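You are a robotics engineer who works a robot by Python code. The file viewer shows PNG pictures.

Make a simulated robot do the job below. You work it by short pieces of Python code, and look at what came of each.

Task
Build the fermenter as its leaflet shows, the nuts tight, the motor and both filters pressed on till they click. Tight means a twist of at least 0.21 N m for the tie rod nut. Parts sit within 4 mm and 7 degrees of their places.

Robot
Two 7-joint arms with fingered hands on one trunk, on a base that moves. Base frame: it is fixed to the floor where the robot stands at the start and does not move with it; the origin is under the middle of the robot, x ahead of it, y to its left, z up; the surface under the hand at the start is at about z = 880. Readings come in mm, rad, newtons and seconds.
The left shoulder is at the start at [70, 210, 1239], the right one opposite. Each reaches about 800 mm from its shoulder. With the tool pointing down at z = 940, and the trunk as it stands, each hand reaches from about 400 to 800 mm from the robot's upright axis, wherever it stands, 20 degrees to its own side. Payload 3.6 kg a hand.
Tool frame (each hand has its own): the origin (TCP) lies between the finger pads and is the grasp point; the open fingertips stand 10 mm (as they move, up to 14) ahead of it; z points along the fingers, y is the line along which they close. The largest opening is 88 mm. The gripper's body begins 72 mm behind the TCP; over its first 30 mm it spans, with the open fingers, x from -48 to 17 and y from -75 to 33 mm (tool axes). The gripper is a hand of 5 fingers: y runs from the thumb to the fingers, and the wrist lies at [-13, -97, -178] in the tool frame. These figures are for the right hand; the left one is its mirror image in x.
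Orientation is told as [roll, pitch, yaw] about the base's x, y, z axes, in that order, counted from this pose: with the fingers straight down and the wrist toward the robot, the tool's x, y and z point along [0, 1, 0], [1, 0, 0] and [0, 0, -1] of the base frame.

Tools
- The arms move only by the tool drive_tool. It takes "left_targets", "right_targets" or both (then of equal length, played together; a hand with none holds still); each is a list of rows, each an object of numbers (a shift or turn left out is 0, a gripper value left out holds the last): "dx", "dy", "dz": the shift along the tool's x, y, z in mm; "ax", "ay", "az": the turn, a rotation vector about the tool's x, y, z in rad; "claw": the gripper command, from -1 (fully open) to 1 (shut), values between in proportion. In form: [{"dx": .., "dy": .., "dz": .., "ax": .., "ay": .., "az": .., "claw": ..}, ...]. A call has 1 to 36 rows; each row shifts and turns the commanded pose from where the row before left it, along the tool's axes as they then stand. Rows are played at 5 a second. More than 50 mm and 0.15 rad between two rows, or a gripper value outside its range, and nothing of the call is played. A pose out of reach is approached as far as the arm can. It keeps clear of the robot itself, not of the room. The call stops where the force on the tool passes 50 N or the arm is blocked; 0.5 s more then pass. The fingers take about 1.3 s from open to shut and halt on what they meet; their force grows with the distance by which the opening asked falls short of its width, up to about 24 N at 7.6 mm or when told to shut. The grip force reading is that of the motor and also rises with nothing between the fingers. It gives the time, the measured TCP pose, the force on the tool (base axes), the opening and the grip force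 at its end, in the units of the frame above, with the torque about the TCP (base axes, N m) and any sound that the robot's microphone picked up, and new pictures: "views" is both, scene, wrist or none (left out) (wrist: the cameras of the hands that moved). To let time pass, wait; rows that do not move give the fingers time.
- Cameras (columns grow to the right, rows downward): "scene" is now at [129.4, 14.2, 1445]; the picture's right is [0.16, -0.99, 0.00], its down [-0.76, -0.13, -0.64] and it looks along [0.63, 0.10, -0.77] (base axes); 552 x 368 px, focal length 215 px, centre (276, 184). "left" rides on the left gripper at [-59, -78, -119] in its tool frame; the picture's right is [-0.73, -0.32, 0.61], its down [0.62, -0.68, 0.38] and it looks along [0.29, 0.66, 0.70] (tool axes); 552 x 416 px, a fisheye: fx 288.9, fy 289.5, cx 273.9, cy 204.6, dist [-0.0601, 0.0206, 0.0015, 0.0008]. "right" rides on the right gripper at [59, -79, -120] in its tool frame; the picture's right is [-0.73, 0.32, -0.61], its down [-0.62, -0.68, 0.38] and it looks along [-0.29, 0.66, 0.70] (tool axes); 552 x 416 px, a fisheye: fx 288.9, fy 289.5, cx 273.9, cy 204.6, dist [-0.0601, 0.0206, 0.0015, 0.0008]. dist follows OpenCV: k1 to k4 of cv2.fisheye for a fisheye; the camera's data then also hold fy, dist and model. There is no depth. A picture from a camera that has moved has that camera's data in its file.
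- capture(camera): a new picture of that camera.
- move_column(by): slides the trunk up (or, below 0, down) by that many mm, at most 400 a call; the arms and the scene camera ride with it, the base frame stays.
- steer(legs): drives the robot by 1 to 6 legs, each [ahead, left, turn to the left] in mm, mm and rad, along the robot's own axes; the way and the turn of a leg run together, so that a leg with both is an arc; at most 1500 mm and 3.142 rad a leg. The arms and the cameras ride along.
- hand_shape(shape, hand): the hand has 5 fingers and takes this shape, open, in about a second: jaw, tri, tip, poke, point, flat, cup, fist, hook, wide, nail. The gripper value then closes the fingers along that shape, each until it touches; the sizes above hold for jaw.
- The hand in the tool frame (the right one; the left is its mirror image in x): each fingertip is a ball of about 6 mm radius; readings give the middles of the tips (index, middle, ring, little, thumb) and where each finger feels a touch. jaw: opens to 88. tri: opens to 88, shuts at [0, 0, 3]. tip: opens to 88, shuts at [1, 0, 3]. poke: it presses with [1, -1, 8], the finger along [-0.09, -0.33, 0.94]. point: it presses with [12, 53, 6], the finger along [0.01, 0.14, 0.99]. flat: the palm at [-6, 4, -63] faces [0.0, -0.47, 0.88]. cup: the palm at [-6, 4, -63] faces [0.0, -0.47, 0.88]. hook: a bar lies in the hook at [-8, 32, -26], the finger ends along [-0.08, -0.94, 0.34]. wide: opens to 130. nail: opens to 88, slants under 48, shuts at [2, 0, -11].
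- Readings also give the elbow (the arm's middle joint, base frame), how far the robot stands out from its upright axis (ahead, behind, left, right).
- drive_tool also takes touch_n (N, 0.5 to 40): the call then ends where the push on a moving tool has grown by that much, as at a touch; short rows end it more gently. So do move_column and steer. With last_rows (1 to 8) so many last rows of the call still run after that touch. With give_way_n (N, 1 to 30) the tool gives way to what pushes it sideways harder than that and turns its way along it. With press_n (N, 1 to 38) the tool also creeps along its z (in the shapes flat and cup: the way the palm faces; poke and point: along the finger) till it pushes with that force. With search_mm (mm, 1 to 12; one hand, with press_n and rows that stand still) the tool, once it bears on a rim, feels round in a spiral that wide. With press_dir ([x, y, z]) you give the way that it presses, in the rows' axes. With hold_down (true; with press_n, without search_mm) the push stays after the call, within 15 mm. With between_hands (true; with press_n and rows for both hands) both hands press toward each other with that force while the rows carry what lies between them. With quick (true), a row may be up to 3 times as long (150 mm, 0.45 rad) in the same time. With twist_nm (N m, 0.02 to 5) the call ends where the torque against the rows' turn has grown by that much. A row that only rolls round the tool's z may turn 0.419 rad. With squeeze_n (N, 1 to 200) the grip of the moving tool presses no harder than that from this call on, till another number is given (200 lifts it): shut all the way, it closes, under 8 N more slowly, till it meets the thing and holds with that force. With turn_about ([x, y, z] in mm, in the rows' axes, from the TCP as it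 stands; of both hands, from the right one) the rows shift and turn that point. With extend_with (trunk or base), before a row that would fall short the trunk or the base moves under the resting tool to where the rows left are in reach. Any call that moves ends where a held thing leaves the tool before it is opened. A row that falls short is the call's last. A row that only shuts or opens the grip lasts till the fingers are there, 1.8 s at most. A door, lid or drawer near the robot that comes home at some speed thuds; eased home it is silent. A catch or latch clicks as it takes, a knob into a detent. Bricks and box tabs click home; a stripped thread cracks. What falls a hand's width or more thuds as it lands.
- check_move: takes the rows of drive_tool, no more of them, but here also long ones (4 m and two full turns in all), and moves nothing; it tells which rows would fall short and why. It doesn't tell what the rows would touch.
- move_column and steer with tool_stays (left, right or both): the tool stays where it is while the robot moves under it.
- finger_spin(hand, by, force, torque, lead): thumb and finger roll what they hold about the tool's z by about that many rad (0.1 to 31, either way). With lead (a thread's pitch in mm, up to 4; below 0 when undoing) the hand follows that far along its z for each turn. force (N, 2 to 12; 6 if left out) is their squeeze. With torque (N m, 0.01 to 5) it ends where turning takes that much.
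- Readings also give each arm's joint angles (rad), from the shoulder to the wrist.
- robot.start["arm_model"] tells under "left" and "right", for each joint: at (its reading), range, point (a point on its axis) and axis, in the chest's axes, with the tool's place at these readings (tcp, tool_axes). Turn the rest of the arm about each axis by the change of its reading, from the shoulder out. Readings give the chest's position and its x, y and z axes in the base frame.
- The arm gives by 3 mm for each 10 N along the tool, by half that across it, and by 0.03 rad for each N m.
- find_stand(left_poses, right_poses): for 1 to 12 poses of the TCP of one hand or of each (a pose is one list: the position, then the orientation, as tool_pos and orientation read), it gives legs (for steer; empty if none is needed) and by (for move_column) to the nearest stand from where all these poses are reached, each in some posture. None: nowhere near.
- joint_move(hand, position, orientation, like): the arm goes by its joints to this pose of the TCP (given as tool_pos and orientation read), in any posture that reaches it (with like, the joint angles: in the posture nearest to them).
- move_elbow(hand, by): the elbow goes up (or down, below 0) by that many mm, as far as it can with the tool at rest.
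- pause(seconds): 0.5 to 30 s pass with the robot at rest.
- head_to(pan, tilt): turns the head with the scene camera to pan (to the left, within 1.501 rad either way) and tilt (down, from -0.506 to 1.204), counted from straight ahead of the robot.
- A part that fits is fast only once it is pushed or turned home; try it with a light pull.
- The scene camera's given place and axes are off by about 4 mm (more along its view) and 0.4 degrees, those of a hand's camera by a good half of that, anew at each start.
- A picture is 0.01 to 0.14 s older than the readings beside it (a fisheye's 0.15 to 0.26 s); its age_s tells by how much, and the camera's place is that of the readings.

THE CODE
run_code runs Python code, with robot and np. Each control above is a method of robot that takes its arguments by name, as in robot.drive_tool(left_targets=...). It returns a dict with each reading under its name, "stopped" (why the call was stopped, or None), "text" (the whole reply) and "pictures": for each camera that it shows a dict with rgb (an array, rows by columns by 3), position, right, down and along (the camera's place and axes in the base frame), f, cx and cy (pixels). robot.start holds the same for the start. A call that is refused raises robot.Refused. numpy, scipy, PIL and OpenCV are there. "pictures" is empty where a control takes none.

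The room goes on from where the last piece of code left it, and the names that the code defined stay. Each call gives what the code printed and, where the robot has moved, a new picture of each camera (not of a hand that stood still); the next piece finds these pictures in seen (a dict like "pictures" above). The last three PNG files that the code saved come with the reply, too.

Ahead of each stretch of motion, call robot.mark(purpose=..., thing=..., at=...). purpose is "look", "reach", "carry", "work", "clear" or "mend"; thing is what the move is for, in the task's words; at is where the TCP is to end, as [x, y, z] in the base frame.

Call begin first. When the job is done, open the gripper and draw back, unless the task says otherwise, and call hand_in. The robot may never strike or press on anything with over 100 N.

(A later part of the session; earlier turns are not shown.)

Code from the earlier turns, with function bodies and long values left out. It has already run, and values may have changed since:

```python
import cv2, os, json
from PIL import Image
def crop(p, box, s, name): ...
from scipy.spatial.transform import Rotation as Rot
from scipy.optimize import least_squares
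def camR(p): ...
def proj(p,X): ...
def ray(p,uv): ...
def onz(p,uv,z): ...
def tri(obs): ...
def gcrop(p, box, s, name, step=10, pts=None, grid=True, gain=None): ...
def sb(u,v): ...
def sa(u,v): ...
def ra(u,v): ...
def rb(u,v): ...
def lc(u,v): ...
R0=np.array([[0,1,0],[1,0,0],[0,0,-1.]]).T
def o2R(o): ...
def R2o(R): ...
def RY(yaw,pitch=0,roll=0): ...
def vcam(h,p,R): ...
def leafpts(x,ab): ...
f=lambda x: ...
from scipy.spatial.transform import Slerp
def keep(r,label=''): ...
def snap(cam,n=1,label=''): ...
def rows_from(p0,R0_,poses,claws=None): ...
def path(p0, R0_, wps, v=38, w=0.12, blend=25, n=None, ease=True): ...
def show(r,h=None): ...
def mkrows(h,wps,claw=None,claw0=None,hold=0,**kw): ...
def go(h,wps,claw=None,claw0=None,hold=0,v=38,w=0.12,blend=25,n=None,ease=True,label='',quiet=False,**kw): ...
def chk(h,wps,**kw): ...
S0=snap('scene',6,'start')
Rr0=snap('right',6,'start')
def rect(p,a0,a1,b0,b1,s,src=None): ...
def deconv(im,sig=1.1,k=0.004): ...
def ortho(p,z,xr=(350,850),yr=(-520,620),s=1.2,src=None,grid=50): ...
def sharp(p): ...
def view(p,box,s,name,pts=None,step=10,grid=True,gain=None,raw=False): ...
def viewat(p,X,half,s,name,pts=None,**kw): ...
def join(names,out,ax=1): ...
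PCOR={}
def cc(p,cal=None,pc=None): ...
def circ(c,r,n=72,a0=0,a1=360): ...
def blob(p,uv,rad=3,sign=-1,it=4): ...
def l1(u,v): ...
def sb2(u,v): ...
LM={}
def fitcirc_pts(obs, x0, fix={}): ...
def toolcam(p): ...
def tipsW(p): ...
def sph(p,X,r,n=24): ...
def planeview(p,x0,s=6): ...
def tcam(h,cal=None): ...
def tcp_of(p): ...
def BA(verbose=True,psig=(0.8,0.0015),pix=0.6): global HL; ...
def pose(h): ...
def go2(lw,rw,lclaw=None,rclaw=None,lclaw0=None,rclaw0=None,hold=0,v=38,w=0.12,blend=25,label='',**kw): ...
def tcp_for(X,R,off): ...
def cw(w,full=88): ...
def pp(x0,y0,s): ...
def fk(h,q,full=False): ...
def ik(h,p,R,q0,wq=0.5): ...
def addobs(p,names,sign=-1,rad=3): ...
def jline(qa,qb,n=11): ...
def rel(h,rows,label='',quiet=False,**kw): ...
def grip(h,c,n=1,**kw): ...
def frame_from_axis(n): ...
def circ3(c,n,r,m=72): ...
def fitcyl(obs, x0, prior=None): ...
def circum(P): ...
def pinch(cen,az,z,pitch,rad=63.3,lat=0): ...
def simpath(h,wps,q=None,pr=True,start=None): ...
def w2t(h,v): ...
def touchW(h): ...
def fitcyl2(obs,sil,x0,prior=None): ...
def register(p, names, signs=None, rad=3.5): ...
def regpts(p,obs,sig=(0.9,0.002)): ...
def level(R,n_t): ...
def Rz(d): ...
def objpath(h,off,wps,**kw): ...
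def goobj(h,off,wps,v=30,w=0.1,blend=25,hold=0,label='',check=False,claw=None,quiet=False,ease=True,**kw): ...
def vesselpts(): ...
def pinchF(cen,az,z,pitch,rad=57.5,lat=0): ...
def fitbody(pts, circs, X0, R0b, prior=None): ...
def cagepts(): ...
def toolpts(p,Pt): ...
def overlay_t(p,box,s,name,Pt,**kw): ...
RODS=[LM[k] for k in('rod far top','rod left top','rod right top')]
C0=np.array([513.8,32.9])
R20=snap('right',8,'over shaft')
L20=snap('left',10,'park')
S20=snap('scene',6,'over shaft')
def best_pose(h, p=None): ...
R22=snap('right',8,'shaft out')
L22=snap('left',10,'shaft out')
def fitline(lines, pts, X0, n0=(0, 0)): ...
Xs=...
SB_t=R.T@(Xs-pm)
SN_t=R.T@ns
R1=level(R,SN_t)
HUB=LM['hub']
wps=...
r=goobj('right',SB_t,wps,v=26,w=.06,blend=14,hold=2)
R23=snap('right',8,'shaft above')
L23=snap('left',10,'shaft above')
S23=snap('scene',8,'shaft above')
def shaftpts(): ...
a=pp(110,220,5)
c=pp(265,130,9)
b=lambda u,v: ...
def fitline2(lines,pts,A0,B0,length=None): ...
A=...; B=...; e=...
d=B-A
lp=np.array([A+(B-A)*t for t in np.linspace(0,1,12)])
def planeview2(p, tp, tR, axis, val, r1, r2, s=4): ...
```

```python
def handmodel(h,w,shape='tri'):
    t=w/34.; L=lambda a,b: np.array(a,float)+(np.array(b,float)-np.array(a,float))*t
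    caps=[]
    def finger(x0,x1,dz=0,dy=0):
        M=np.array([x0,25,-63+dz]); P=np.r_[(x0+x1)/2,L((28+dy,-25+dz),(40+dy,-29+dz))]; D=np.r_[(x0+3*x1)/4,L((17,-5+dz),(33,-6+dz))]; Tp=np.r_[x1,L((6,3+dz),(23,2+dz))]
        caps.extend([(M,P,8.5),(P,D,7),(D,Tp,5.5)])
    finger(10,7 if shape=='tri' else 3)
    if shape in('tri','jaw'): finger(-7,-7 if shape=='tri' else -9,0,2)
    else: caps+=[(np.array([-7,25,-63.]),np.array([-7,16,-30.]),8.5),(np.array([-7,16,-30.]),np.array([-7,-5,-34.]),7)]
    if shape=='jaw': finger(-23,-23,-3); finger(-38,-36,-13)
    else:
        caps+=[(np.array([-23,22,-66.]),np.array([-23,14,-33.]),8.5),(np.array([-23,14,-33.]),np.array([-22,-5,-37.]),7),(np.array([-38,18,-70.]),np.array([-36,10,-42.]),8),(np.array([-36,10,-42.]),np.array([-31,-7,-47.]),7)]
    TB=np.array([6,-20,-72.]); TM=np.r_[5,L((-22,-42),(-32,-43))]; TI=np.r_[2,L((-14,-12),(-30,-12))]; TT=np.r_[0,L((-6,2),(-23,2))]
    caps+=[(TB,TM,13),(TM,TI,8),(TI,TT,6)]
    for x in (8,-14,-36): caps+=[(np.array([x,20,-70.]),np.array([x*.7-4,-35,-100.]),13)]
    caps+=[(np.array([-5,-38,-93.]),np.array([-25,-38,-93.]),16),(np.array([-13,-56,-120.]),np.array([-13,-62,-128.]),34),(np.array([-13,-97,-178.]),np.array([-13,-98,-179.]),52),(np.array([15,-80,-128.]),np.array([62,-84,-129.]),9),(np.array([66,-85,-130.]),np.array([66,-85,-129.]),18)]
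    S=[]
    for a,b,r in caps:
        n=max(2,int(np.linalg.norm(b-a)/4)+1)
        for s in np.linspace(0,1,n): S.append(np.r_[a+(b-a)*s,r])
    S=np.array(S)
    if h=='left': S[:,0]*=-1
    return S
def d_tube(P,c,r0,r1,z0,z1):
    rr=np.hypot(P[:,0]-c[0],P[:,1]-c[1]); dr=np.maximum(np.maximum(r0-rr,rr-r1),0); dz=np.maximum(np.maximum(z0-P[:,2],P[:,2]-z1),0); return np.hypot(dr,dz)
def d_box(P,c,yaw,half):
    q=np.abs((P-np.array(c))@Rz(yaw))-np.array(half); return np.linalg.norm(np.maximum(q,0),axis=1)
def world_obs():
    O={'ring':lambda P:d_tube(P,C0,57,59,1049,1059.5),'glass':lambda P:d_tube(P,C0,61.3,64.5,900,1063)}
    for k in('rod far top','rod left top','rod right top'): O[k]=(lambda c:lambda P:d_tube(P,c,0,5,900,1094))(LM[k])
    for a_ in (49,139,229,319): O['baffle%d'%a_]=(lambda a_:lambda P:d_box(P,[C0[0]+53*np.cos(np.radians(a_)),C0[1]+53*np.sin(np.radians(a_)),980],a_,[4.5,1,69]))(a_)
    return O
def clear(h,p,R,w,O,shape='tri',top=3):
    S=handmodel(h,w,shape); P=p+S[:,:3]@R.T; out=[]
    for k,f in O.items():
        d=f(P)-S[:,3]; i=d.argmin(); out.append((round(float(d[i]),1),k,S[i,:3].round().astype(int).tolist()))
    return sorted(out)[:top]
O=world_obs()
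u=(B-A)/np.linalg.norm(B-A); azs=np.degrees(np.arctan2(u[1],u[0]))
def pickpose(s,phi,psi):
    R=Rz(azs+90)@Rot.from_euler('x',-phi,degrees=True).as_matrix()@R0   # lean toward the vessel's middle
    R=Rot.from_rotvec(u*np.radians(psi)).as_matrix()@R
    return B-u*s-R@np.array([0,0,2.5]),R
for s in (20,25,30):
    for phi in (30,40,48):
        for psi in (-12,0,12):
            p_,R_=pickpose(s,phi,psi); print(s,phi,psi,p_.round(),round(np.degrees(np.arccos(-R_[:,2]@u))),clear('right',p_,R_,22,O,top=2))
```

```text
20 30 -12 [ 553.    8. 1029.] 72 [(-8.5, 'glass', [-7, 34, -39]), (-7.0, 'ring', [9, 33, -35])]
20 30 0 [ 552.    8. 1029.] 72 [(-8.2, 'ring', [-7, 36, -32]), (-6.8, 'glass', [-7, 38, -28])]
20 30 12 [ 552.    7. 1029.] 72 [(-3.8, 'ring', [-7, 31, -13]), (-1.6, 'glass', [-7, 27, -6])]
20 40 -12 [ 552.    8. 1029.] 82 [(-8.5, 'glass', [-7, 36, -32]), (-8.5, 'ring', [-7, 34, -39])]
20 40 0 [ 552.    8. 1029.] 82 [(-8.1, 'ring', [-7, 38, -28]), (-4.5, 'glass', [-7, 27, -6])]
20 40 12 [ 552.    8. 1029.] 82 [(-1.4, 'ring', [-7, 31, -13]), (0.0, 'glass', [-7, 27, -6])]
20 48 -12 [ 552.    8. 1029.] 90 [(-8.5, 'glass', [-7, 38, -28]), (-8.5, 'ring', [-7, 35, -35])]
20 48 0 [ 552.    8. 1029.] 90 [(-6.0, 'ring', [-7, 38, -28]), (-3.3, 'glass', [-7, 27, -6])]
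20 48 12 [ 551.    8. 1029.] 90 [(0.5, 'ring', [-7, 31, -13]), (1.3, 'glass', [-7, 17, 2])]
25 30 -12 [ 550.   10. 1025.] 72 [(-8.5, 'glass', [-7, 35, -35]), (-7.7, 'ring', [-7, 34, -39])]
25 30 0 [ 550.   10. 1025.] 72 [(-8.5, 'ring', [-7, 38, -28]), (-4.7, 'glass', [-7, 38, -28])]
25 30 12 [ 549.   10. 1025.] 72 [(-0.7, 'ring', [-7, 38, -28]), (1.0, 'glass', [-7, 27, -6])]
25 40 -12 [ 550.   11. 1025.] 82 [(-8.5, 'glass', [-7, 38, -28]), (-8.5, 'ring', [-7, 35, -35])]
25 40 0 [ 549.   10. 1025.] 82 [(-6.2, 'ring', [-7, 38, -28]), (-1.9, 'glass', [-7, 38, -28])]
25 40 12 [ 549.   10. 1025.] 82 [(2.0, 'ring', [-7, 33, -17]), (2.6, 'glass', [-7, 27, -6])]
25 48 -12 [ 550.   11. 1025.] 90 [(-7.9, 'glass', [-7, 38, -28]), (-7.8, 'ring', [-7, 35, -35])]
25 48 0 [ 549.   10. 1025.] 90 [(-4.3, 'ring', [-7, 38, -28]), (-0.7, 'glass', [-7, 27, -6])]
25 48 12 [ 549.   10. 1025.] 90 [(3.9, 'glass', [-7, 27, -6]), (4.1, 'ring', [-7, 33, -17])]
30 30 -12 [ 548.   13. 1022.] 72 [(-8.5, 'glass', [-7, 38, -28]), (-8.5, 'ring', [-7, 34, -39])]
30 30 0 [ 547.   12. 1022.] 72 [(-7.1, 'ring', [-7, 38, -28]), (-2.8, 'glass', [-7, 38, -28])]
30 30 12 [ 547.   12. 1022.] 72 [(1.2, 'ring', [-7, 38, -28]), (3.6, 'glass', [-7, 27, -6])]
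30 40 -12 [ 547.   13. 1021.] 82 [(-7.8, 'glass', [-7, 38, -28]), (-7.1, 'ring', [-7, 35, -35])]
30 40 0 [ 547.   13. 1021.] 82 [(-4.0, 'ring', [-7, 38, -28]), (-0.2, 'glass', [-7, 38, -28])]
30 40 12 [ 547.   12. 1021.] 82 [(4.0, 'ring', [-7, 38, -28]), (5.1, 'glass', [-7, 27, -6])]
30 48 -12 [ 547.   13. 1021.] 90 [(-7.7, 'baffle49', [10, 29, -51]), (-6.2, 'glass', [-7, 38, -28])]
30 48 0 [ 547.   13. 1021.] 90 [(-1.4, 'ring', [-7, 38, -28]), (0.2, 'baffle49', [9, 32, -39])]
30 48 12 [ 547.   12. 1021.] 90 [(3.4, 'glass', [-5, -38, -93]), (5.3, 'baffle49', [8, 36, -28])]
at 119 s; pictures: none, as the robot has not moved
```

```python
for psi in (14,18,22):
    p_,R_=pickpose(25,42,psi); print(psi,np.degrees(R2o(R_)),clear('right',p_,R_,22,O,top=3))
pk,Rk=pickpose(25,42,17)
SB_t=Rk.T@(A-pk); SN_t=Rk.T@u; print(SB_t,SN_t)
qk=simpath('right',[(np.array([530,25,1130.]),Rk),(pk,Rk)])
Rup=level(Rk,SN_t)
for dy in range(-30,200,20):
    R_=Rz(dy)@Rup; p_=np.array([HUB[0],HUB[1],922])-R_@SB_t
    q=simpath('right',[(p_+[0,0,40],R_),(p_,R_)],q=qk,start=(pk,Rk),pr=False); a_,B_,J=fk('right',q,True)
    print(dy,p_.round(),q.round(2),round(np.linalg.norm(a_-p_),1),round(np.linalg.norm(Rot.from_matrix(B_@R_.T).as_rotvec()),2),'wrist',J[5].round(),'elbow',J[3].round(),clear('right',p_,R_,8,O,top=2))
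```

```text
14 [-42.86  -9.36  56.25] [(3.4, 'ring', [-7, 31, -13]), (3.7, 'glass', [-7, 27, -6]), (4.1, 'baffle319', [0, -17, 2])]
18 [-43.43 -11.99  59.32] [(3.6, 'baffle319', [0, -17, 2]), (4.3, 'baffle229', [5, -25, -55]), (4.8, 'ring', [-7, 29, -9])]
22 [-44.15 -14.59  62.44] [(1.4, 'baffle229', [6, -24, -59]), (3.1, 'baffle319', [0, -17, 2]), (4.3, 'glass', [-5, -38, -93])]
[147.26  -0.    17.31] [-0.99 -0.   -0.1 ]
[ 530.   25. 1130.] [ 2.27  0.2  -2.25  2.08  0.6  -0.92  1.26] 0.0 0.0 elbow [ 318. -249. 1422.] cam [ 379.   17. 1160.]
[ 549.   10. 1025.] [ 1.98  0.19 -2.35  1.99  0.28 -1.    1.37] 0.0 0.0 elbow [ 360. -246. 1342.] cam [ 398.    1. 1055.]
-30 [ 512.   35. 1070.] [ 2.2  -0.4  -2.4   1.77  1.03 -1.41  1.1 ] 21.1 0.21 wrist [ 349.   96. 1147.] elbow [ 307.  -72. 1383.] [(-13.0, 'rod left top', [7, 13, -74]), (-5.6, 'glass', [5, -22, -55])]
-10 [ 511.   35. 1070.] [ 2.22 -0.4  -2.47  1.95  0.7  -1.41  1.24] 9.9 0.1 wrist [ 324.   55. 1125.] elbow [ 305.  -74. 1387.] [(-5.6, 'glass', [5, -22, -55]), (-2.6, 'ring', [5, -24, -46])]
10 [ 511.   34. 1070.] [ 2.21 -0.31 -2.57  2.11  0.27 -1.41  1.32] 5.9 0.06 wrist [ 320.   -3. 1116.] elbow [ 318. -103. 1391.] [(-5.6, 'glass', [5, -22, -55]), (-2.5, 'ring', [5, -24, -46])]
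30 [ 511.   33. 1070.] [ 2.01  0.1  -2.57  2.16 -0.4  -1.3   1.09] 0.0 0.0 wrist [ 340.  -72. 1100.] elbow [ 360. -226. 1349.] [(-5.6, 'glass', [5, -22, -55]), (-2.5, 'ring', [5, -24, -46])]
50 [ 511.   32. 1070.] [ 1.97  0.36 -2.57  2.07 -0.97 -0.92  1.26] 0.0 0.0 wrist [ 387. -125. 1100.] elbow [ 352. -302. 1331.] [(-5.6, 'glass', [5, -22, -55]), (-2.5, 'ring', [5, -24, -46])]
70 [ 511.   32. 1070.] [ 1.94  0.43 -2.57  1.86 -1.7  -0.81  1.83] 0.0 0.0 wrist [ 448. -159. 1101.] elbow [ 347. -324. 1320.] [(-5.6, 'glass', [5, -22, -55]), (-2.4, 'ring', [5, -23, -51])]
90 [ 512.   31. 1070.] [ 1.88  0.36 -2.57  1.54 -2.22 -1.08  2.29] 0.0 0.0 wrist [ 518. -169. 1101.] elbow [ 358. -304. 1305.] [(-11.7, 'rod right top', [-14, -13, -88]), (-5.6, 'glass', [5, -22, -55])]
110 [ 513.   31. 1070.] [ 1.65  0.33 -2.26  1.13 -2.75 -1.41  2.66] 0.0 0.0 wrist [ 587. -156. 1101.] elbow [ 370. -289. 1244.] [(-11.5, 'rod right top', [7, 9, -76]), (-5.6, 'glass', [5, -22, -55])]
130 [ 514.   31. 1070.] [ 1.69  0.32 -2.24  1.18 -2.86 -1.41  2.66] 25.2 0.25 wrist [ 582. -136. 1119.] elbow [ 371. -285. 1256.] [(-5.6, 'glass', [5, -22, -55]), (-2.4, 'ring', [5, -23, -51])]
150 [ 515.   31. 1070.] [ 1.8   0.24 -2.37  1.24 -2.86 -1.41  2.54] 50.7 0.51 wrist [ 573. -113. 1138.] elbow [ 372. -263. 1288.] [(-5.6, 'glass', [5, -22, -55]), (-2.4, 'ring', [5, -23, -51])]
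170 [ 515.   32. 1070.] [ 1.82  0.22 -2.3   1.28 -0.    1.41 -0.64] 74.4 0.72 wrist [ 564.  -83. 1161.] elbow [ 371. -256. 1297.] [(-5.6, 'glass', [5, -22, -55]), (-2.4, 'ring', [5, -23, -51])]
190 [ 516.   33. 1070.] [ 1.97  0.05 -2.42  1.31  2.86 -1.41  2.19] 93.0 0.91 wrist [ 546.  -30. 1191.] elbow [ 364. -206. 1338.] [(-9.5, 'rod far top', [6, -20, -72]), (-5.6, 'glass', [5, -22, -55])]
at 119 s; pictures: none, as the robot has not moved
```

```python
pk,Rk=pickpose(25,35,18); print(clear('right',pk,Rk,22,O))
SB_t=Rk.T@(A-pk); SN_t=Rk.T@u; Rup=Rz(50)@level(Rk,SN_t)
for zb in (918,922,926): print(zb,clear('right',np.array([HUB[0],HUB[1],zb])-Rup@SB_t,Rup,8,O,top=2))
p,R=pose('right')
wp=[(np.array([525,28,1125.]),Rk),(pk+[-12,10,50],Rk),(pk+[-8,7,14],Rk),(pk,Rk)]
for q,Q in path(p,R,wp,v=12,w=.12,blend=6): print(q.round(),clear('right',q,Q,22,O,top=1))
chk('right',wp)
```

```text
[(3.1, 'ring', [-7, 31, -13]), (3.6, 'baffle319', [0, -17, 2]), (4.2, 'glass', [-7, 27, -6])]
918 [(-3.0, 'glass', [10, 27, -51]), (-0.6, 'ring', [9, 28, -42])]
922 [(1.0, 'glass', [10, 27, -51]), (3.3, 'ring', [9, 28, -42])]
926 [(4.8, 'glass', [9, 28, -47]), (7.2, 'ring', [9, 28, -42])]
[ 509.   34. 1111.] [(53.7, 'rod far top', [-7, 27, -6])]
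[ 511.   34. 1113.] [(53.7, 'rod far top', [-7, 27, -6])]
[ 513.   33. 1114.] [(54.2, 'rod far top', [-7, 27, -6])]
[ 515.   32. 1116.] [(55.1, 'rod far top', [-7, 27, -6])]
[ 517.   31. 1118.] [(56.3, 'rod far top', [-7, 27, -6])]
[ 519.   30. 1120.] [(57.2, 'rod far top', [-7, 17, 2])]
[ 521.   30. 1122.] [(57.3, 'rod far top', [-7, 17, 2])]
[ 523.   29. 1123.] [(57.6, 'rod far top', [-7, 17, 2])]
[ 525.   28. 1123.] [(55.5, 'rod right top', [2, -24, -12])]
[ 528.   26. 1113.] [(49.2, 'rod far top', [-7, 17, 2])]
[ 531.   24. 1102.] [(42.6, 'rod far top', [-7, 17, 2])]
[ 533.   22. 1091.] [(32.8, 'ring', [0, -17, 2])]
[ 536.   20. 1079.] [(23.9, 'ring', [0, -17, 2])]
[ 538.   19. 1068.] [(17.9, 'ring', [-7, 17, 2])]
[ 539.   18. 1057.] [(11.8, 'ring', [-7, 17, 2])]
[ 540.   17. 1045.] [(8.4, 'ring', [-7, 27, -6])]
[ 544.   14. 1035.] [(5.5, 'ring', [-7, 27, -6])]
[ 547.   11. 1028.] [(3.6, 'ring', [-7, 29, -9])]
[ 549.   10. 1025.] [(3.1, 'ring', [-7, 31, -13])]
every row is in reach
right fingertips at the last pose, as now bent (base frame): [[548.0, 12.0, 1018.0], [558.0, 9.0, 1028.0], [528.0, 4.0, 1079.0], [532.0, 0.0, 1088.0], [550.0, 9.0, 1023.0]]
at 119 s; pictures: scene
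```

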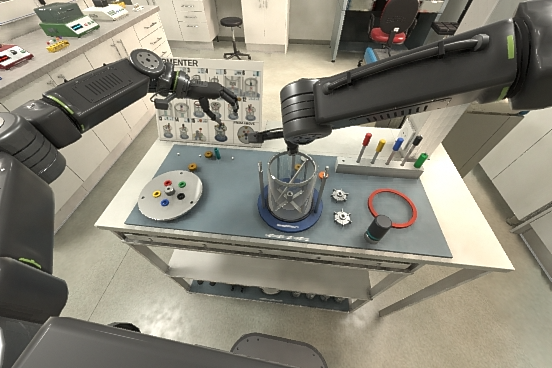

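```python
robot.mark(purpose='mend',thing='shaft (fell into the vessel; pick it up crosswise)',at=pk.round().tolist())
r=go('right',wp[:3],v=16,w=.12,blend=6,claw=cw(22)); print(r['right_fingertips'],r.get('right_touch'))
R24=snap('right',8,'shaft in vessel'); L24=snap('left',10,'shaft in vessel'); S24=snap('scene',8,'shaft in vessel')
register(L24,['nut1','dot3','hub','white'],rad=3.5); register(S24,['imp1','imp2','dot3','hole right','nut2','nut3'],rad=2.5)
view(R24,(90,170,330,400),4,'a.png',np.vstack([lp,RODS,HUB]),step=20)
view(L24,(365,30,505,200),5,'b1.png',np.vstack([lp,tipsW(R24)])); view(S24,(265,130,325,215),9,'b2.png',np.vstack([lp,tipsW(R24)])); join(['b1.png','b2.png'],'b.png')
```

```text
right pos [542.5, 17.2, 1037.1] ori [-36.6 -12.   59.3] F [0.8, 0.2, -0.9] T [0.0, -0.01, -0.02] w 19.4 gf 0.1
t 122.6 stopped: None ["right joints allow a turn about the tool's z of: [0.524, -0.698]"]
[[6.4, 16.7, 4.4], [-7.0, 16.5, 4.9], [-20.9, -6.3, -46.9], [-30.6, -6.8, -51.8], [0.9, -17.6, 2.8]] None
reg left [-0.22  0.1  -1.47] [-0.01  0.02  0.02] res [ 0.1  0.8 -0.2  0.1  1.2 -0.7 -0.3 -0.1]
reg scene [-0.08  0.26  0.03] [-0.04 -0.02  0.06] res [-0.9  3.2  0.2  0.1 -0.  -0.1  0.  -0.1  0.1 -0.2  0.  -0. ]
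at 123 s; pictures: scene, right, a.png, b.png
```

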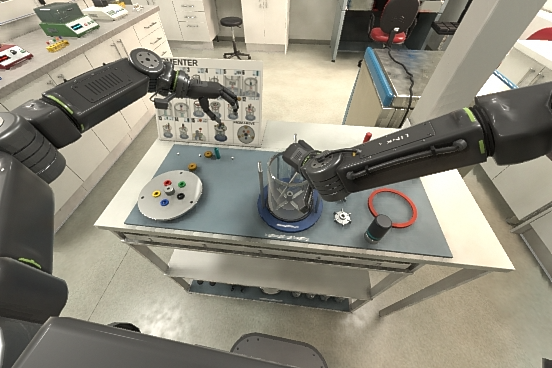

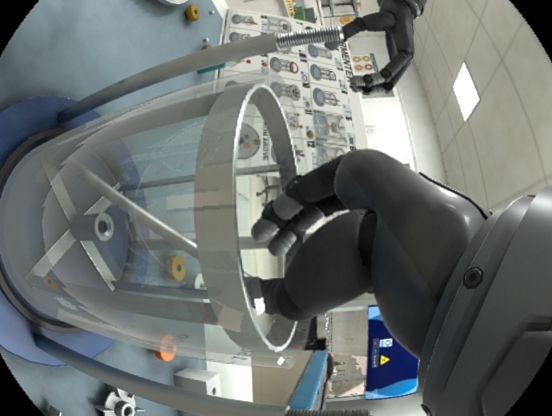

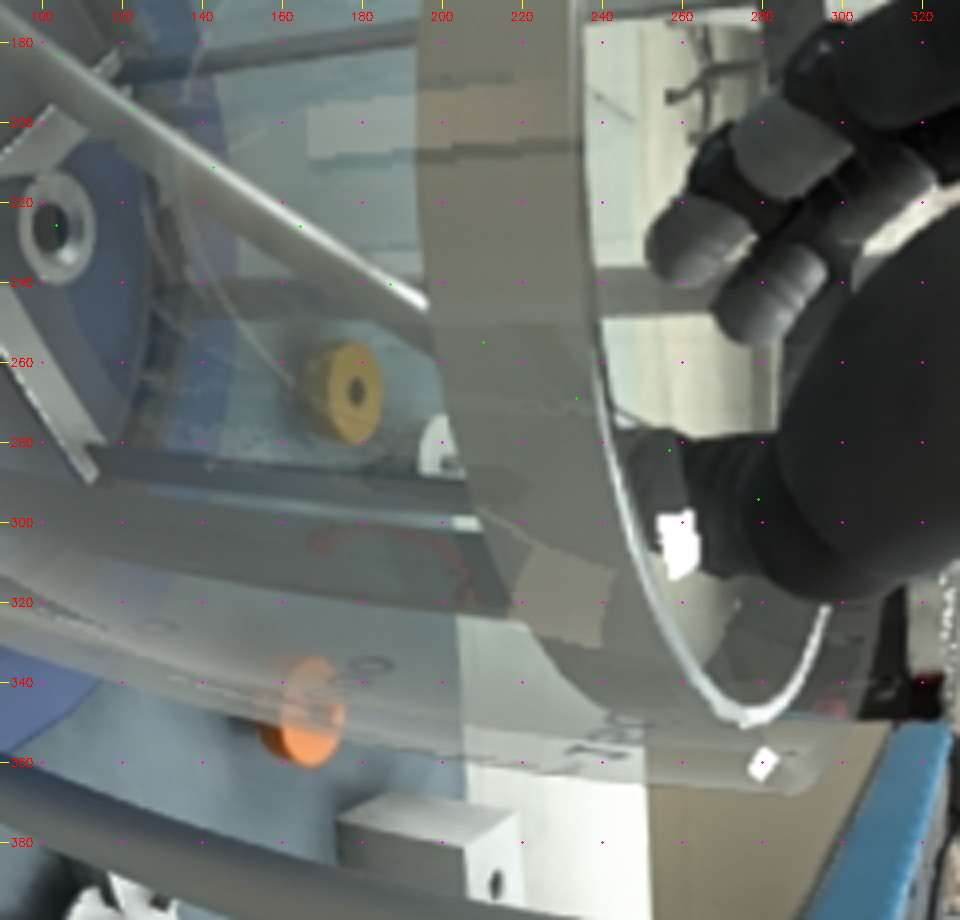

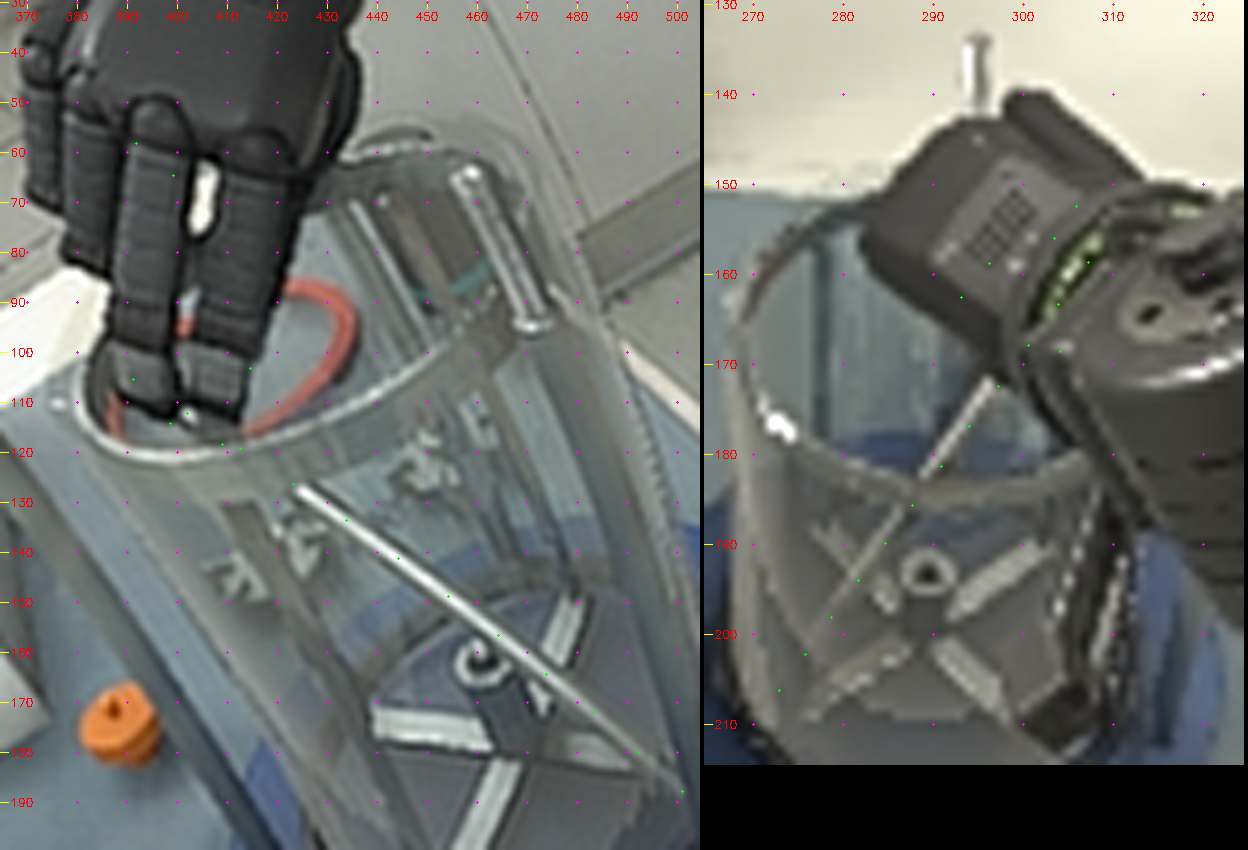

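```python
a2=pp(90,170,4)
regpts(R24,[(LM['hub'],a2(57,228)),(LM['nut1'],a2(357,391)),(LM['shaft hole'],a2(497,884))])
a=pp(110,220,5); c=pp(265,130,9); b=lambda u,v: pp(390,40,6)(u-544,v); b2=pp(365,30,5)
A,B,e=fitline2([(R23,[a(180,329),a(400,301),a(680,265)]),(S23,[c(130,606),c(180,535),c(260,420),c(350,295)]),(L23,[b(560,402),b(670,470),b(770,540),b(950,668),b(1130,820)]),(R24,[a2(20,48),a2(200,175),a2(300,244),a2(420,325)])],[(S23,c(378,262),1)],A,B,173)
print(A,B,e.round(1)); u=(B-A)/np.linalg.norm(B-A); azs=np.degrees(np.arctan2(u[1],u[0]))
pk,Rk=pickpose(25,35,18); pt,Rt_=best_pose('right',R24); p,R=pose('right'); print(pk,pt-p,Rt_.T@(B-u*25-pt))
d=(pk-Rk@np.array([0,0,0.5]))-(pt+p)/2
r=go('right',[(p+d,Rk)],v=5,touch_n=4,ease=False); print(r.get('right_touch'))
r=rel('right',[dict(claw=1.0),dict(dx=0.),dict(dx=0.)],squeeze_n=12); print(r.get('right_touch'),r['right_fingertips'],r['right_mean force'])
```

```text
reg right [ 0.61 -0.6  -0.75] [ 0.04  0.14 -0.08] res [-0.9 -0.1  0.9 -0.1  0.6  0. ]
[479.92  77.09 912.56] [ 562.98   -3.54 1041.12] [-0.2 -0.7  0.4 -1.1 -1.2 -1.5 -1.5 -0.1  0.2 -0.   0.7  0.1  0.4 -0.2  0.1  1.   1.   0.5 -0. ]
[ 549.49    8.51 1024.51] [-1.83 -0.87  2.35] [-0.78 -5.28 20.76]
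right pos [549.9, 8.4, 1025.8] ori [-36.6 -12.   59.3] F [-0.5, -1.0, 0.3] T [0.01, -0.01, 0.01] w 19.4 gf 0.0
t 124.0 stopped: None ["right joints allow a turn about the tool's z of: [0.524, -0.698]"]
None
right pos [549.7, 8.7, 1025.9] ori [-36.6 -12.   59.3] F [0.2, 0.3, 0.6] T [-0.02, 0.02, 0.0] w 2.4 gf 8.5
t 125.8 stopped: None ["right joints allow a turn about the tool's z of: [0.524, -0.698]"]
[[6.7, 3.3, 2.4], [-6.8, 2.5, 1.8], None, None, [0.3, -5.2, 2.6]] [[6.8, 7.2, 2.6], [-7.5, 7.5, 3.2], [-20.0, -5.8, -52.4], [-30.2, -7.1, -57.1], [0.0, -8.4, 3.0]] [-0.13, 0.29, 0.14]
at 126 s; pictures: scene, right
```

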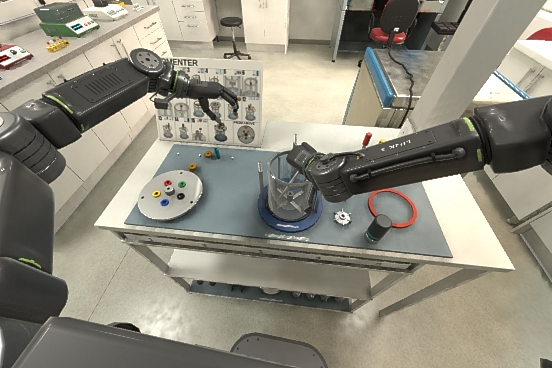

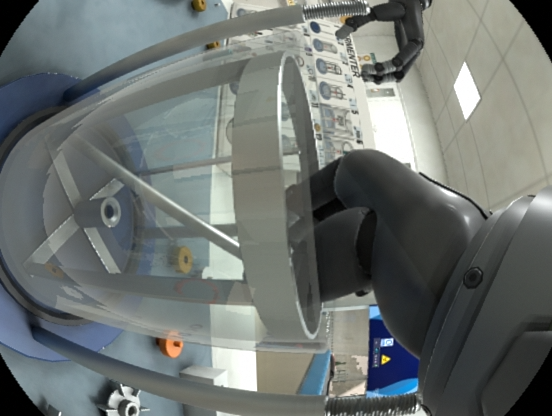

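```python
p,R=pose('right')
# rod in the tool frame from the touches and the fitted line
SN_t=R.T@u; SN_t[1]=0; SN_t/=np.linalg.norm(SN_t); G_t=np.array([0,-1.1,2.3]); sA=np.linalg.norm(B-A)-((B-(p+R@G_t))@u); SB_t=G_t-SN_t*sA; print(SB_t,SN_t,p+R@SB_t,A)
Rl_=level(R,SN_t); sl=Slerp([0,1],Rot.from_matrix([R,Rl_])); Rup=Rz(50)@Rl_
A0=p+R@SB_t
wps=[(A0+[3,-3,12],sl(.18).as_matrix()),(A0+[10,-11,42],Rz(10)@sl(.5).as_matrix()),((HUB[0]-5,HUB[1]+7,975),Rz(40)@sl(.9).as_matrix()),((HUB[0],HUB[1],972),Rup),((HUB[0],HUB[1],953),Rup)]
for q,Q in objpath('right',SB_t,wps,v=12,w=.08,blend=5): print(q.round(),(q+Q@SB_t).round(),clear('right',q,Q,6,O,top=1))
goobj('right',SB_t,wps+[((HUB[0],HUB[1],922),Rup)],v=12,w=.08,blend=5,check=True)
```

```text
[145.4  -1.1  35.3] [-0.98  0.   -0.22] [479.08  77.14 913.13] [479.92  77.09 912.56]
[ 547.   11. 1033.] [480.  76. 917.] [(0.1, 'baffle319', [0, -9, 2])]
[ 543.   15. 1045.] [481.  75. 923.] [(5.5, 'baffle319', [0, -9, 2])]
[ 540.   20. 1058.] [483.  73. 930.] [(11.7, 'baffle319', [0, -9, 2])]
[ 538.   26. 1070.] [485.  71. 938.] [(22.4, 'ring', [-7, 9, 3])]
[ 536.   31. 1082.] [487.  69. 946.] [(29.0, 'ring', [8, 20, -5])]
[ 532.   37. 1094.] [489.  66. 954.] [(30.9, 'rod left top', [10, 26, -55])]
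[ 531.   39. 1099.] [491.  63. 957.] [(31.9, 'rod left top', [9, 27, -46])]
[ 530.   40. 1104.] [494.  60. 960.] [(33.1, 'rod left top', [9, 28, -42])]
[ 528.   40. 1108.] [496.  57. 962.] [(34.3, 'rod left top', [9, 29, -34])]
[ 527.   41. 1111.] [499.  53. 965.] [(35.3, 'rod left top', [9, 30, -30])]
[ 524.   41. 1115.] [501.  50. 967.] [(36.3, 'rod left top', [8, 30, -26])]
[ 522.   41. 1118.] [504.  47. 970.] [(37.7, 'rod left top', [8, 30, -26])]
[ 519.   41. 1122.] [506.  43. 973.] [(39.9, 'rod left top', [8, 30, -26])]
[ 517.   40. 1124.] [508.  40. 975.] [(42.4, 'rod left top', [8, 30, -26])]
[ 514.   37. 1123.] [510.  37. 974.] [(44.1, 'rod right top', [5, -24, -42])]
[ 512.   35. 1122.] [512.  34. 972.] [(38.9, 'rod right top', [5, -24, -42])]
[ 511.   33. 1115.] [513.  33. 965.] [(32.6, 'rod right top', [5, -24, -42])]
[ 511.   33. 1107.] [513.  33. 957.] [(28.7, 'rod right top', [5, -24, -42])]
[ 511.   33. 1103.] [513.  33. 953.] [(27.2, 'rod right top', [5, -24, -42])]
21 every row is in reach
right fingertips at the last pose, as now bent (base frame): [[509.0, 40.0, 1063.0], [512.0, 41.0, 1078.0], [470.0, 8.0, 1102.0], [469.0, 7.0, 1113.0], [517.0, 27.0, 1070.0]]
at 126 s; pictures: scene
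```

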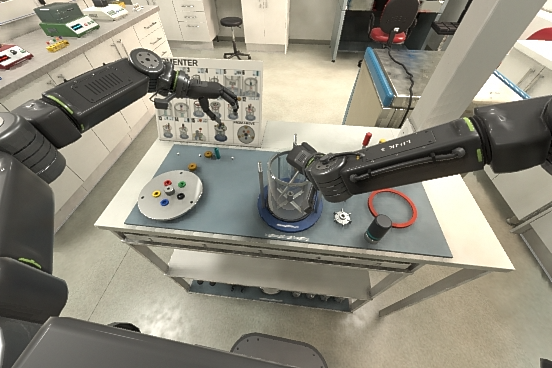

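```python
robot.mark(purpose='carry',thing='shaft',at=[511,33,1072])
wps=[(A0+[0,0,0],sl(.12).as_matrix()),(A0+[3,-3,12],sl(.24).as_matrix())]+wps[1:]
r=goobj('right',SB_t,wps,v=12,w=.07,blend=4,hold=2); print(r.get('right_touch'),r['right_fingertips'],r.get('right_mean force'))
R25=snap('right',8,'shaft up'); L25=snap('left',10,'shaft up'); S25=snap('scene',8,'shaft up')
register(L25,['nut1','dot3','hub','white'],rad=3.5)
view(R25,(0,130,330,400),3,'a.png',np.vstack([shaftpts(),RODS]),step=20)
view(L25,(385,20,505,190),5,'b1.png',shaftpts()); view(S25,(265,130,325,215),9,'b2.png',shaftpts()); join(['b1.png','b2.png'],'b.png')
```

```text
right pos [511.8, 31.7, 1102.6] ori [-76.9  -0.1 113.7] F [0.0, 0.2, -0.1] T [0.02, -0.01, 0.0] w 2.2 gf 11.9
t 130.6 stopped: None ["right joints allow a turn about the tool's z of: [2.967, -1.745]"]
[[5.3, 3.1, 4.3], [-6.5, 3.8, 1.4], None, None, [-0.5, -3.4, 0.8]] [[7.1, 6.1, 3.7], [-7.4, 7.6, 4.1], [-20.8, -4.0, -55.1], [-30.3, -5.1, -58.5], [-1.3, -7.3, 1.6]] [-0.15, -0.18, -0.58]
reg left [-0.4   0.2  -1.56] [-0.01  0.02  0.05] res [ 0.   0.9 -0.3  0.2  1.9 -0.5 -0.3 -0.3]
at 131 s; pictures: scene, right, a.png, b.png
```

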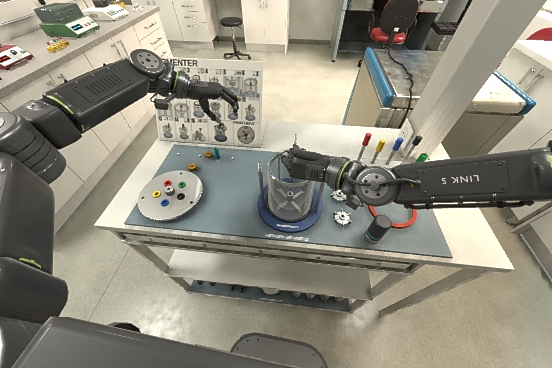

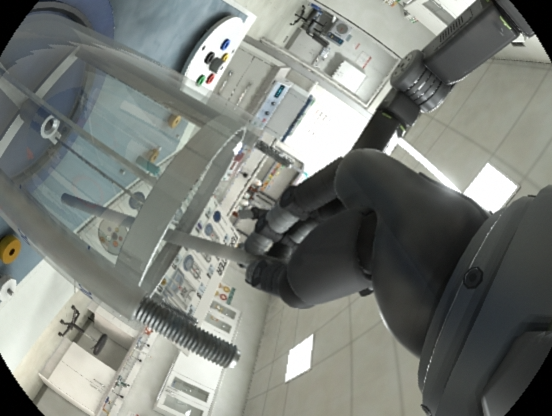

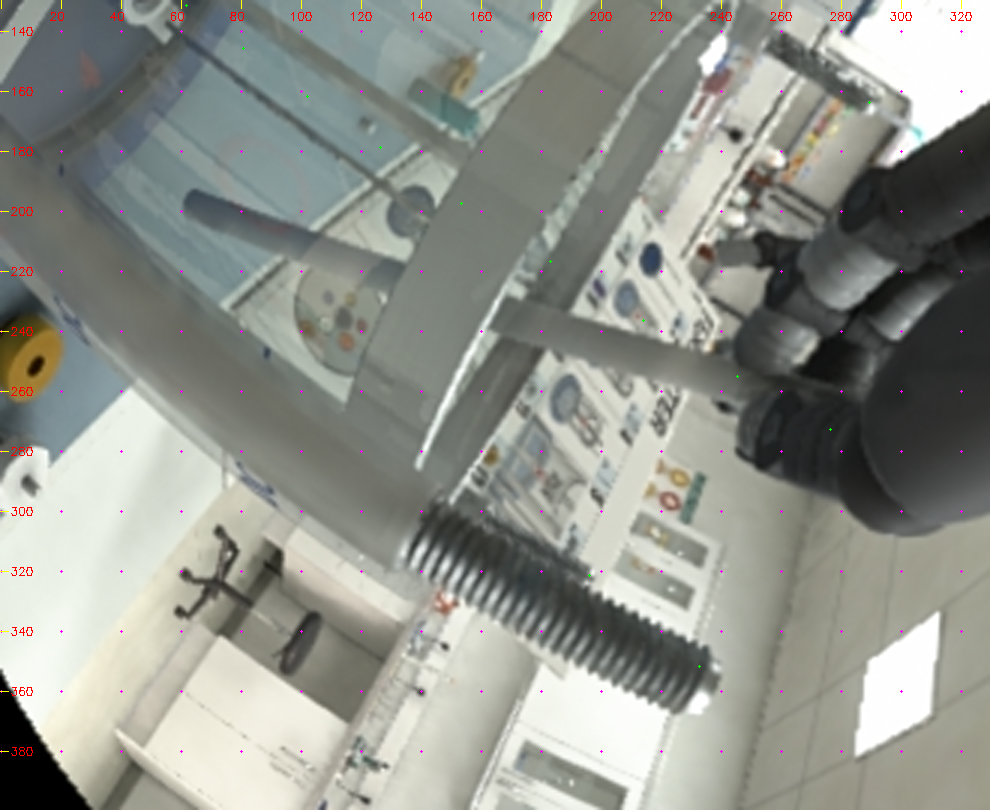

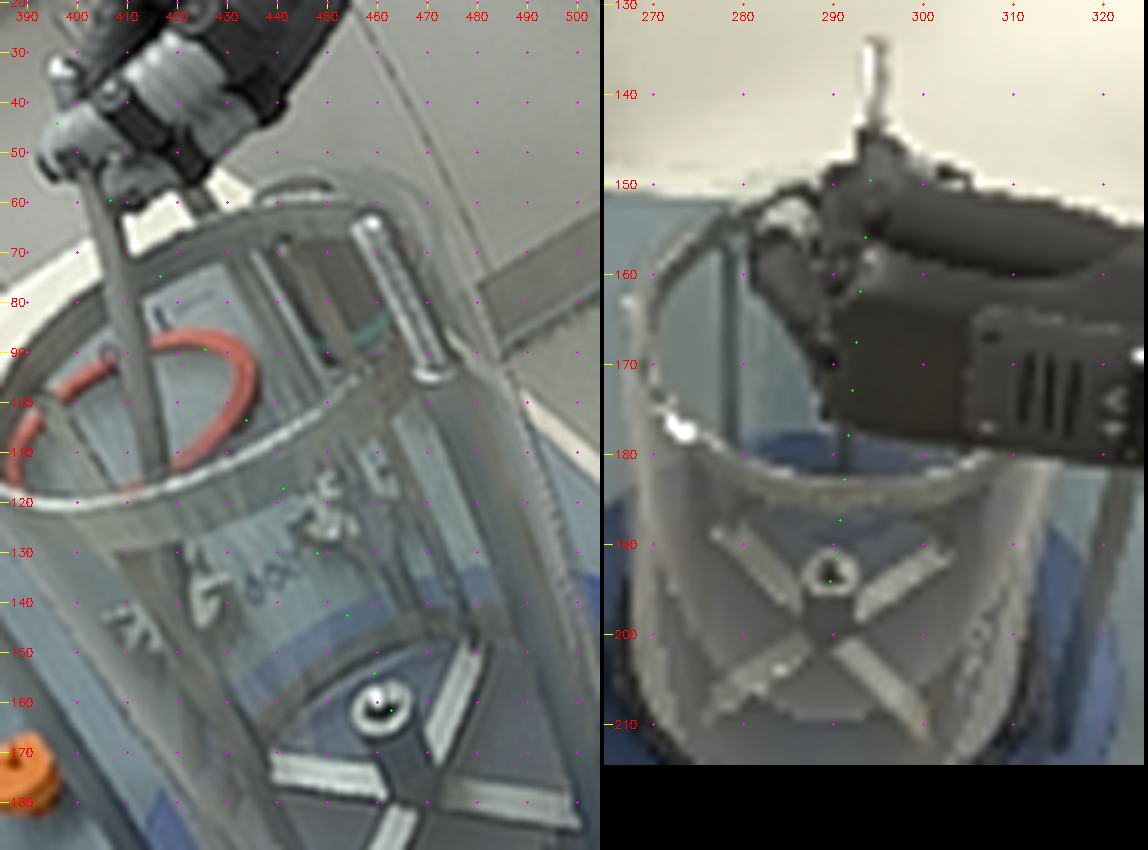

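```python
a=pp(0,130,3); b=pp(385,20,5); c=lambda u,v: pp(265,130,9)(u-604,v)
regpts(R25,[(LM['hub'],blob(R25,proj(cc(R25),LM['hub'])[0],4)),(LM['nut1'],a(37,366)),(LM['rod left top'],a(876,101)),(LM['rod far top'],a(703,677)),(LM['nut2'],a(463,75))])
A,B,e=fitline2([(R25,[a(260,228),a(390,278),a(520,320),a(700,366)]),(L25,[b(100,200),b(130,330),b(155,460),b(178,560)]),(S25,[c(845,460)])],[(R25,a(194,203),0),(L25,b(62,68),1)],[550,70,965],[505,28,1125],173)
u=(B-A)/np.linalg.norm(B-A); print(A,B,e.round(1),np.degrees(np.arccos(u[2])),np.linalg.norm(A[:2]-C0))
p,R=pose('right'); pt,Rt_=best_pose('right',R25); pm=(p+pt)/2; print(pt-p)
SN_t=R.T@u; SB_t=R.T@(A-pm); print(SB_t,SN_t,np.degrees(np.arccos(-SN_t[2])),SB_t+SN_t*((0-SB_t)@SN_t))
lp=np.array([A+(B-A)*t for t in np.linspace(0,1,12)])
view(R25,(0,100,330,330),3,'a1.png',lp,step=20); view(L25,(385,20,505,190),4,'a2.png',lp); join(['a1.png','a2.png'],'a.png')
```

```text
reg right [-0.92 -0.63  3.77] [-0.14 -0.    0.03] res [  0.5  -0.3  -0.2   1.2   0.    0.2 -37.3 -31.4   0.5   3.2]
[566.14  39.66 962.05] [ 506.35   35.82 1123.47] [-0.3  1.1  1.2 -0.7  0.2 -0.1 -0.3  0.9  1.6 -0.6  0.3 -0.1 -0.3 -0.5] 20.36428685454183 52.77735624261038
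[ 0.22  1.15 -0.51]
[124.75 -15.29  82.95] [-0.84  0.12 -0.53] 57.97948341134883 [-1.57  2.9   3.14]
at 131 s; pictures: a.png
```

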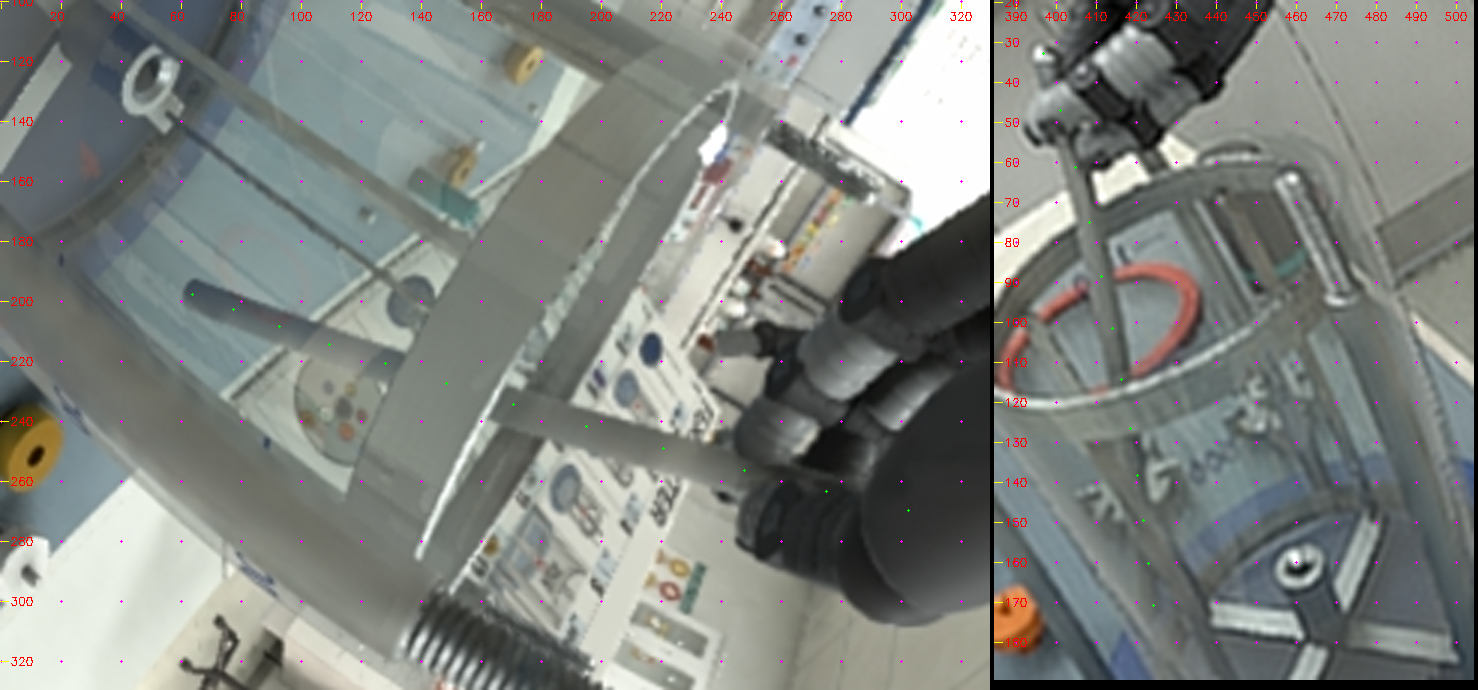

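```python
PCOR.pop(R25['id'])
regpts(R25,[(LM['hub'],pp(0,100,3)(150,82)),(LM['nut1'],a(37,366)),(LM['rod left top'],a(876,101)),(LM['rod right top'],a(703,677)),(LM['nut2'],a(463,75))])
A,B,e=fitline2([(R25,[a(260,228),a(390,278),a(520,320),a(700,366)]),(L25,[b(100,200),b(130,330),b(155,460),b(178,560)])],[(R25,a(194,203),0),(L25,b(62,68),1)],A,B,173)
u=(B-A)/np.linalg.norm(B-A); print(A,B,e.round(1),np.linalg.norm(A[:2]-C0))
p,R=pose('right'); pt,Rt_=best_pose('right',R25); pm=(p+pt)/2
SN_t=R.T@u; SB_t=R.T@(A-pm); Rup=level(R,SN_t); print(SB_t,SN_t,SB_t+SN_t*((0-SB_t)@SN_t),clear('right',np.array([HUB[0],HUB[1],912])-Rup@SB_t,Rup,6,O))
r=goobj('right',SB_t,[((HUB[0]+6,HUB[1],957),Rup),((HUB[0],HUB[1],951),Rup)],v=12,w=.07,blend=4,hold=2); print(r.get('right_touch'),r['right_fingertips'],r.get('right_mean force'))
R26=snap('right',8,'shaft up2'); L26=snap('left',10,'shaft up2'); S26=snap('scene',8,'shaft up2')
view(R26,(30,110,330,340),3.5,'a.png',np.vstack([shaftpts(),RODS]),step=20)
view(L26,(385,20,505,190),5,'b1.png',shaftpts()); view(S26,(265,130,325,215),9,'b2.png',shaftpts()); join(['b1.png','b2.png'],'b.png')
```

```text
reg right [-0.16 -0.15  1.85] [-0.14  0.08  0.  ] res [ 1.9 -5.1  0.2  0.3 -1.6 -0.1 -0.1  0.1  0.2  3.1]
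[567.27  40.11 961.53] [ 505.99   33.54 1122.74] [-0.2  1.1  1.  -1.1  0.1  0.  -0.1  1.3 -0.3  0.1  0.2 -0.3 -0.3] 53.952947642372806
[125.22 -14.71  85.12] [-0.83  0.11 -0.54] [-1.44  1.96  2.61] [(7.9, 'glass', [5, -24, -42]), (9.0, 'ring', [5, -24, -42]), (17.9, 'rod right top', [-5, -38, -93])]
right pos [508.9, 31.9, 1104.0] ori [-56.8  -6.2 112.9] F [0.2, -0.6, -1.2] T [-0.01, 0.01, -0.04] w 0.9 gf 11.7
t 132.7 stopped: None ["right joints allow a turn about the tool's z of: [2.443, -2.269]"]
[[6.1, 3.0, 4.3], [-5.4, 4.8, -0.8], None, None, [-0.1, -1.7, 2.3]] [[9.2, 4.9, 2.9], [-7.7, 4.6, 2.3], [-20.8, -4.0, -55.1], [-30.3, -5.1, -58.5], [-0.8, -6.0, 1.8]] [-0.12, -0.11, -1.06]
at 133 s; pictures: scene, right, a.png, b.png
```

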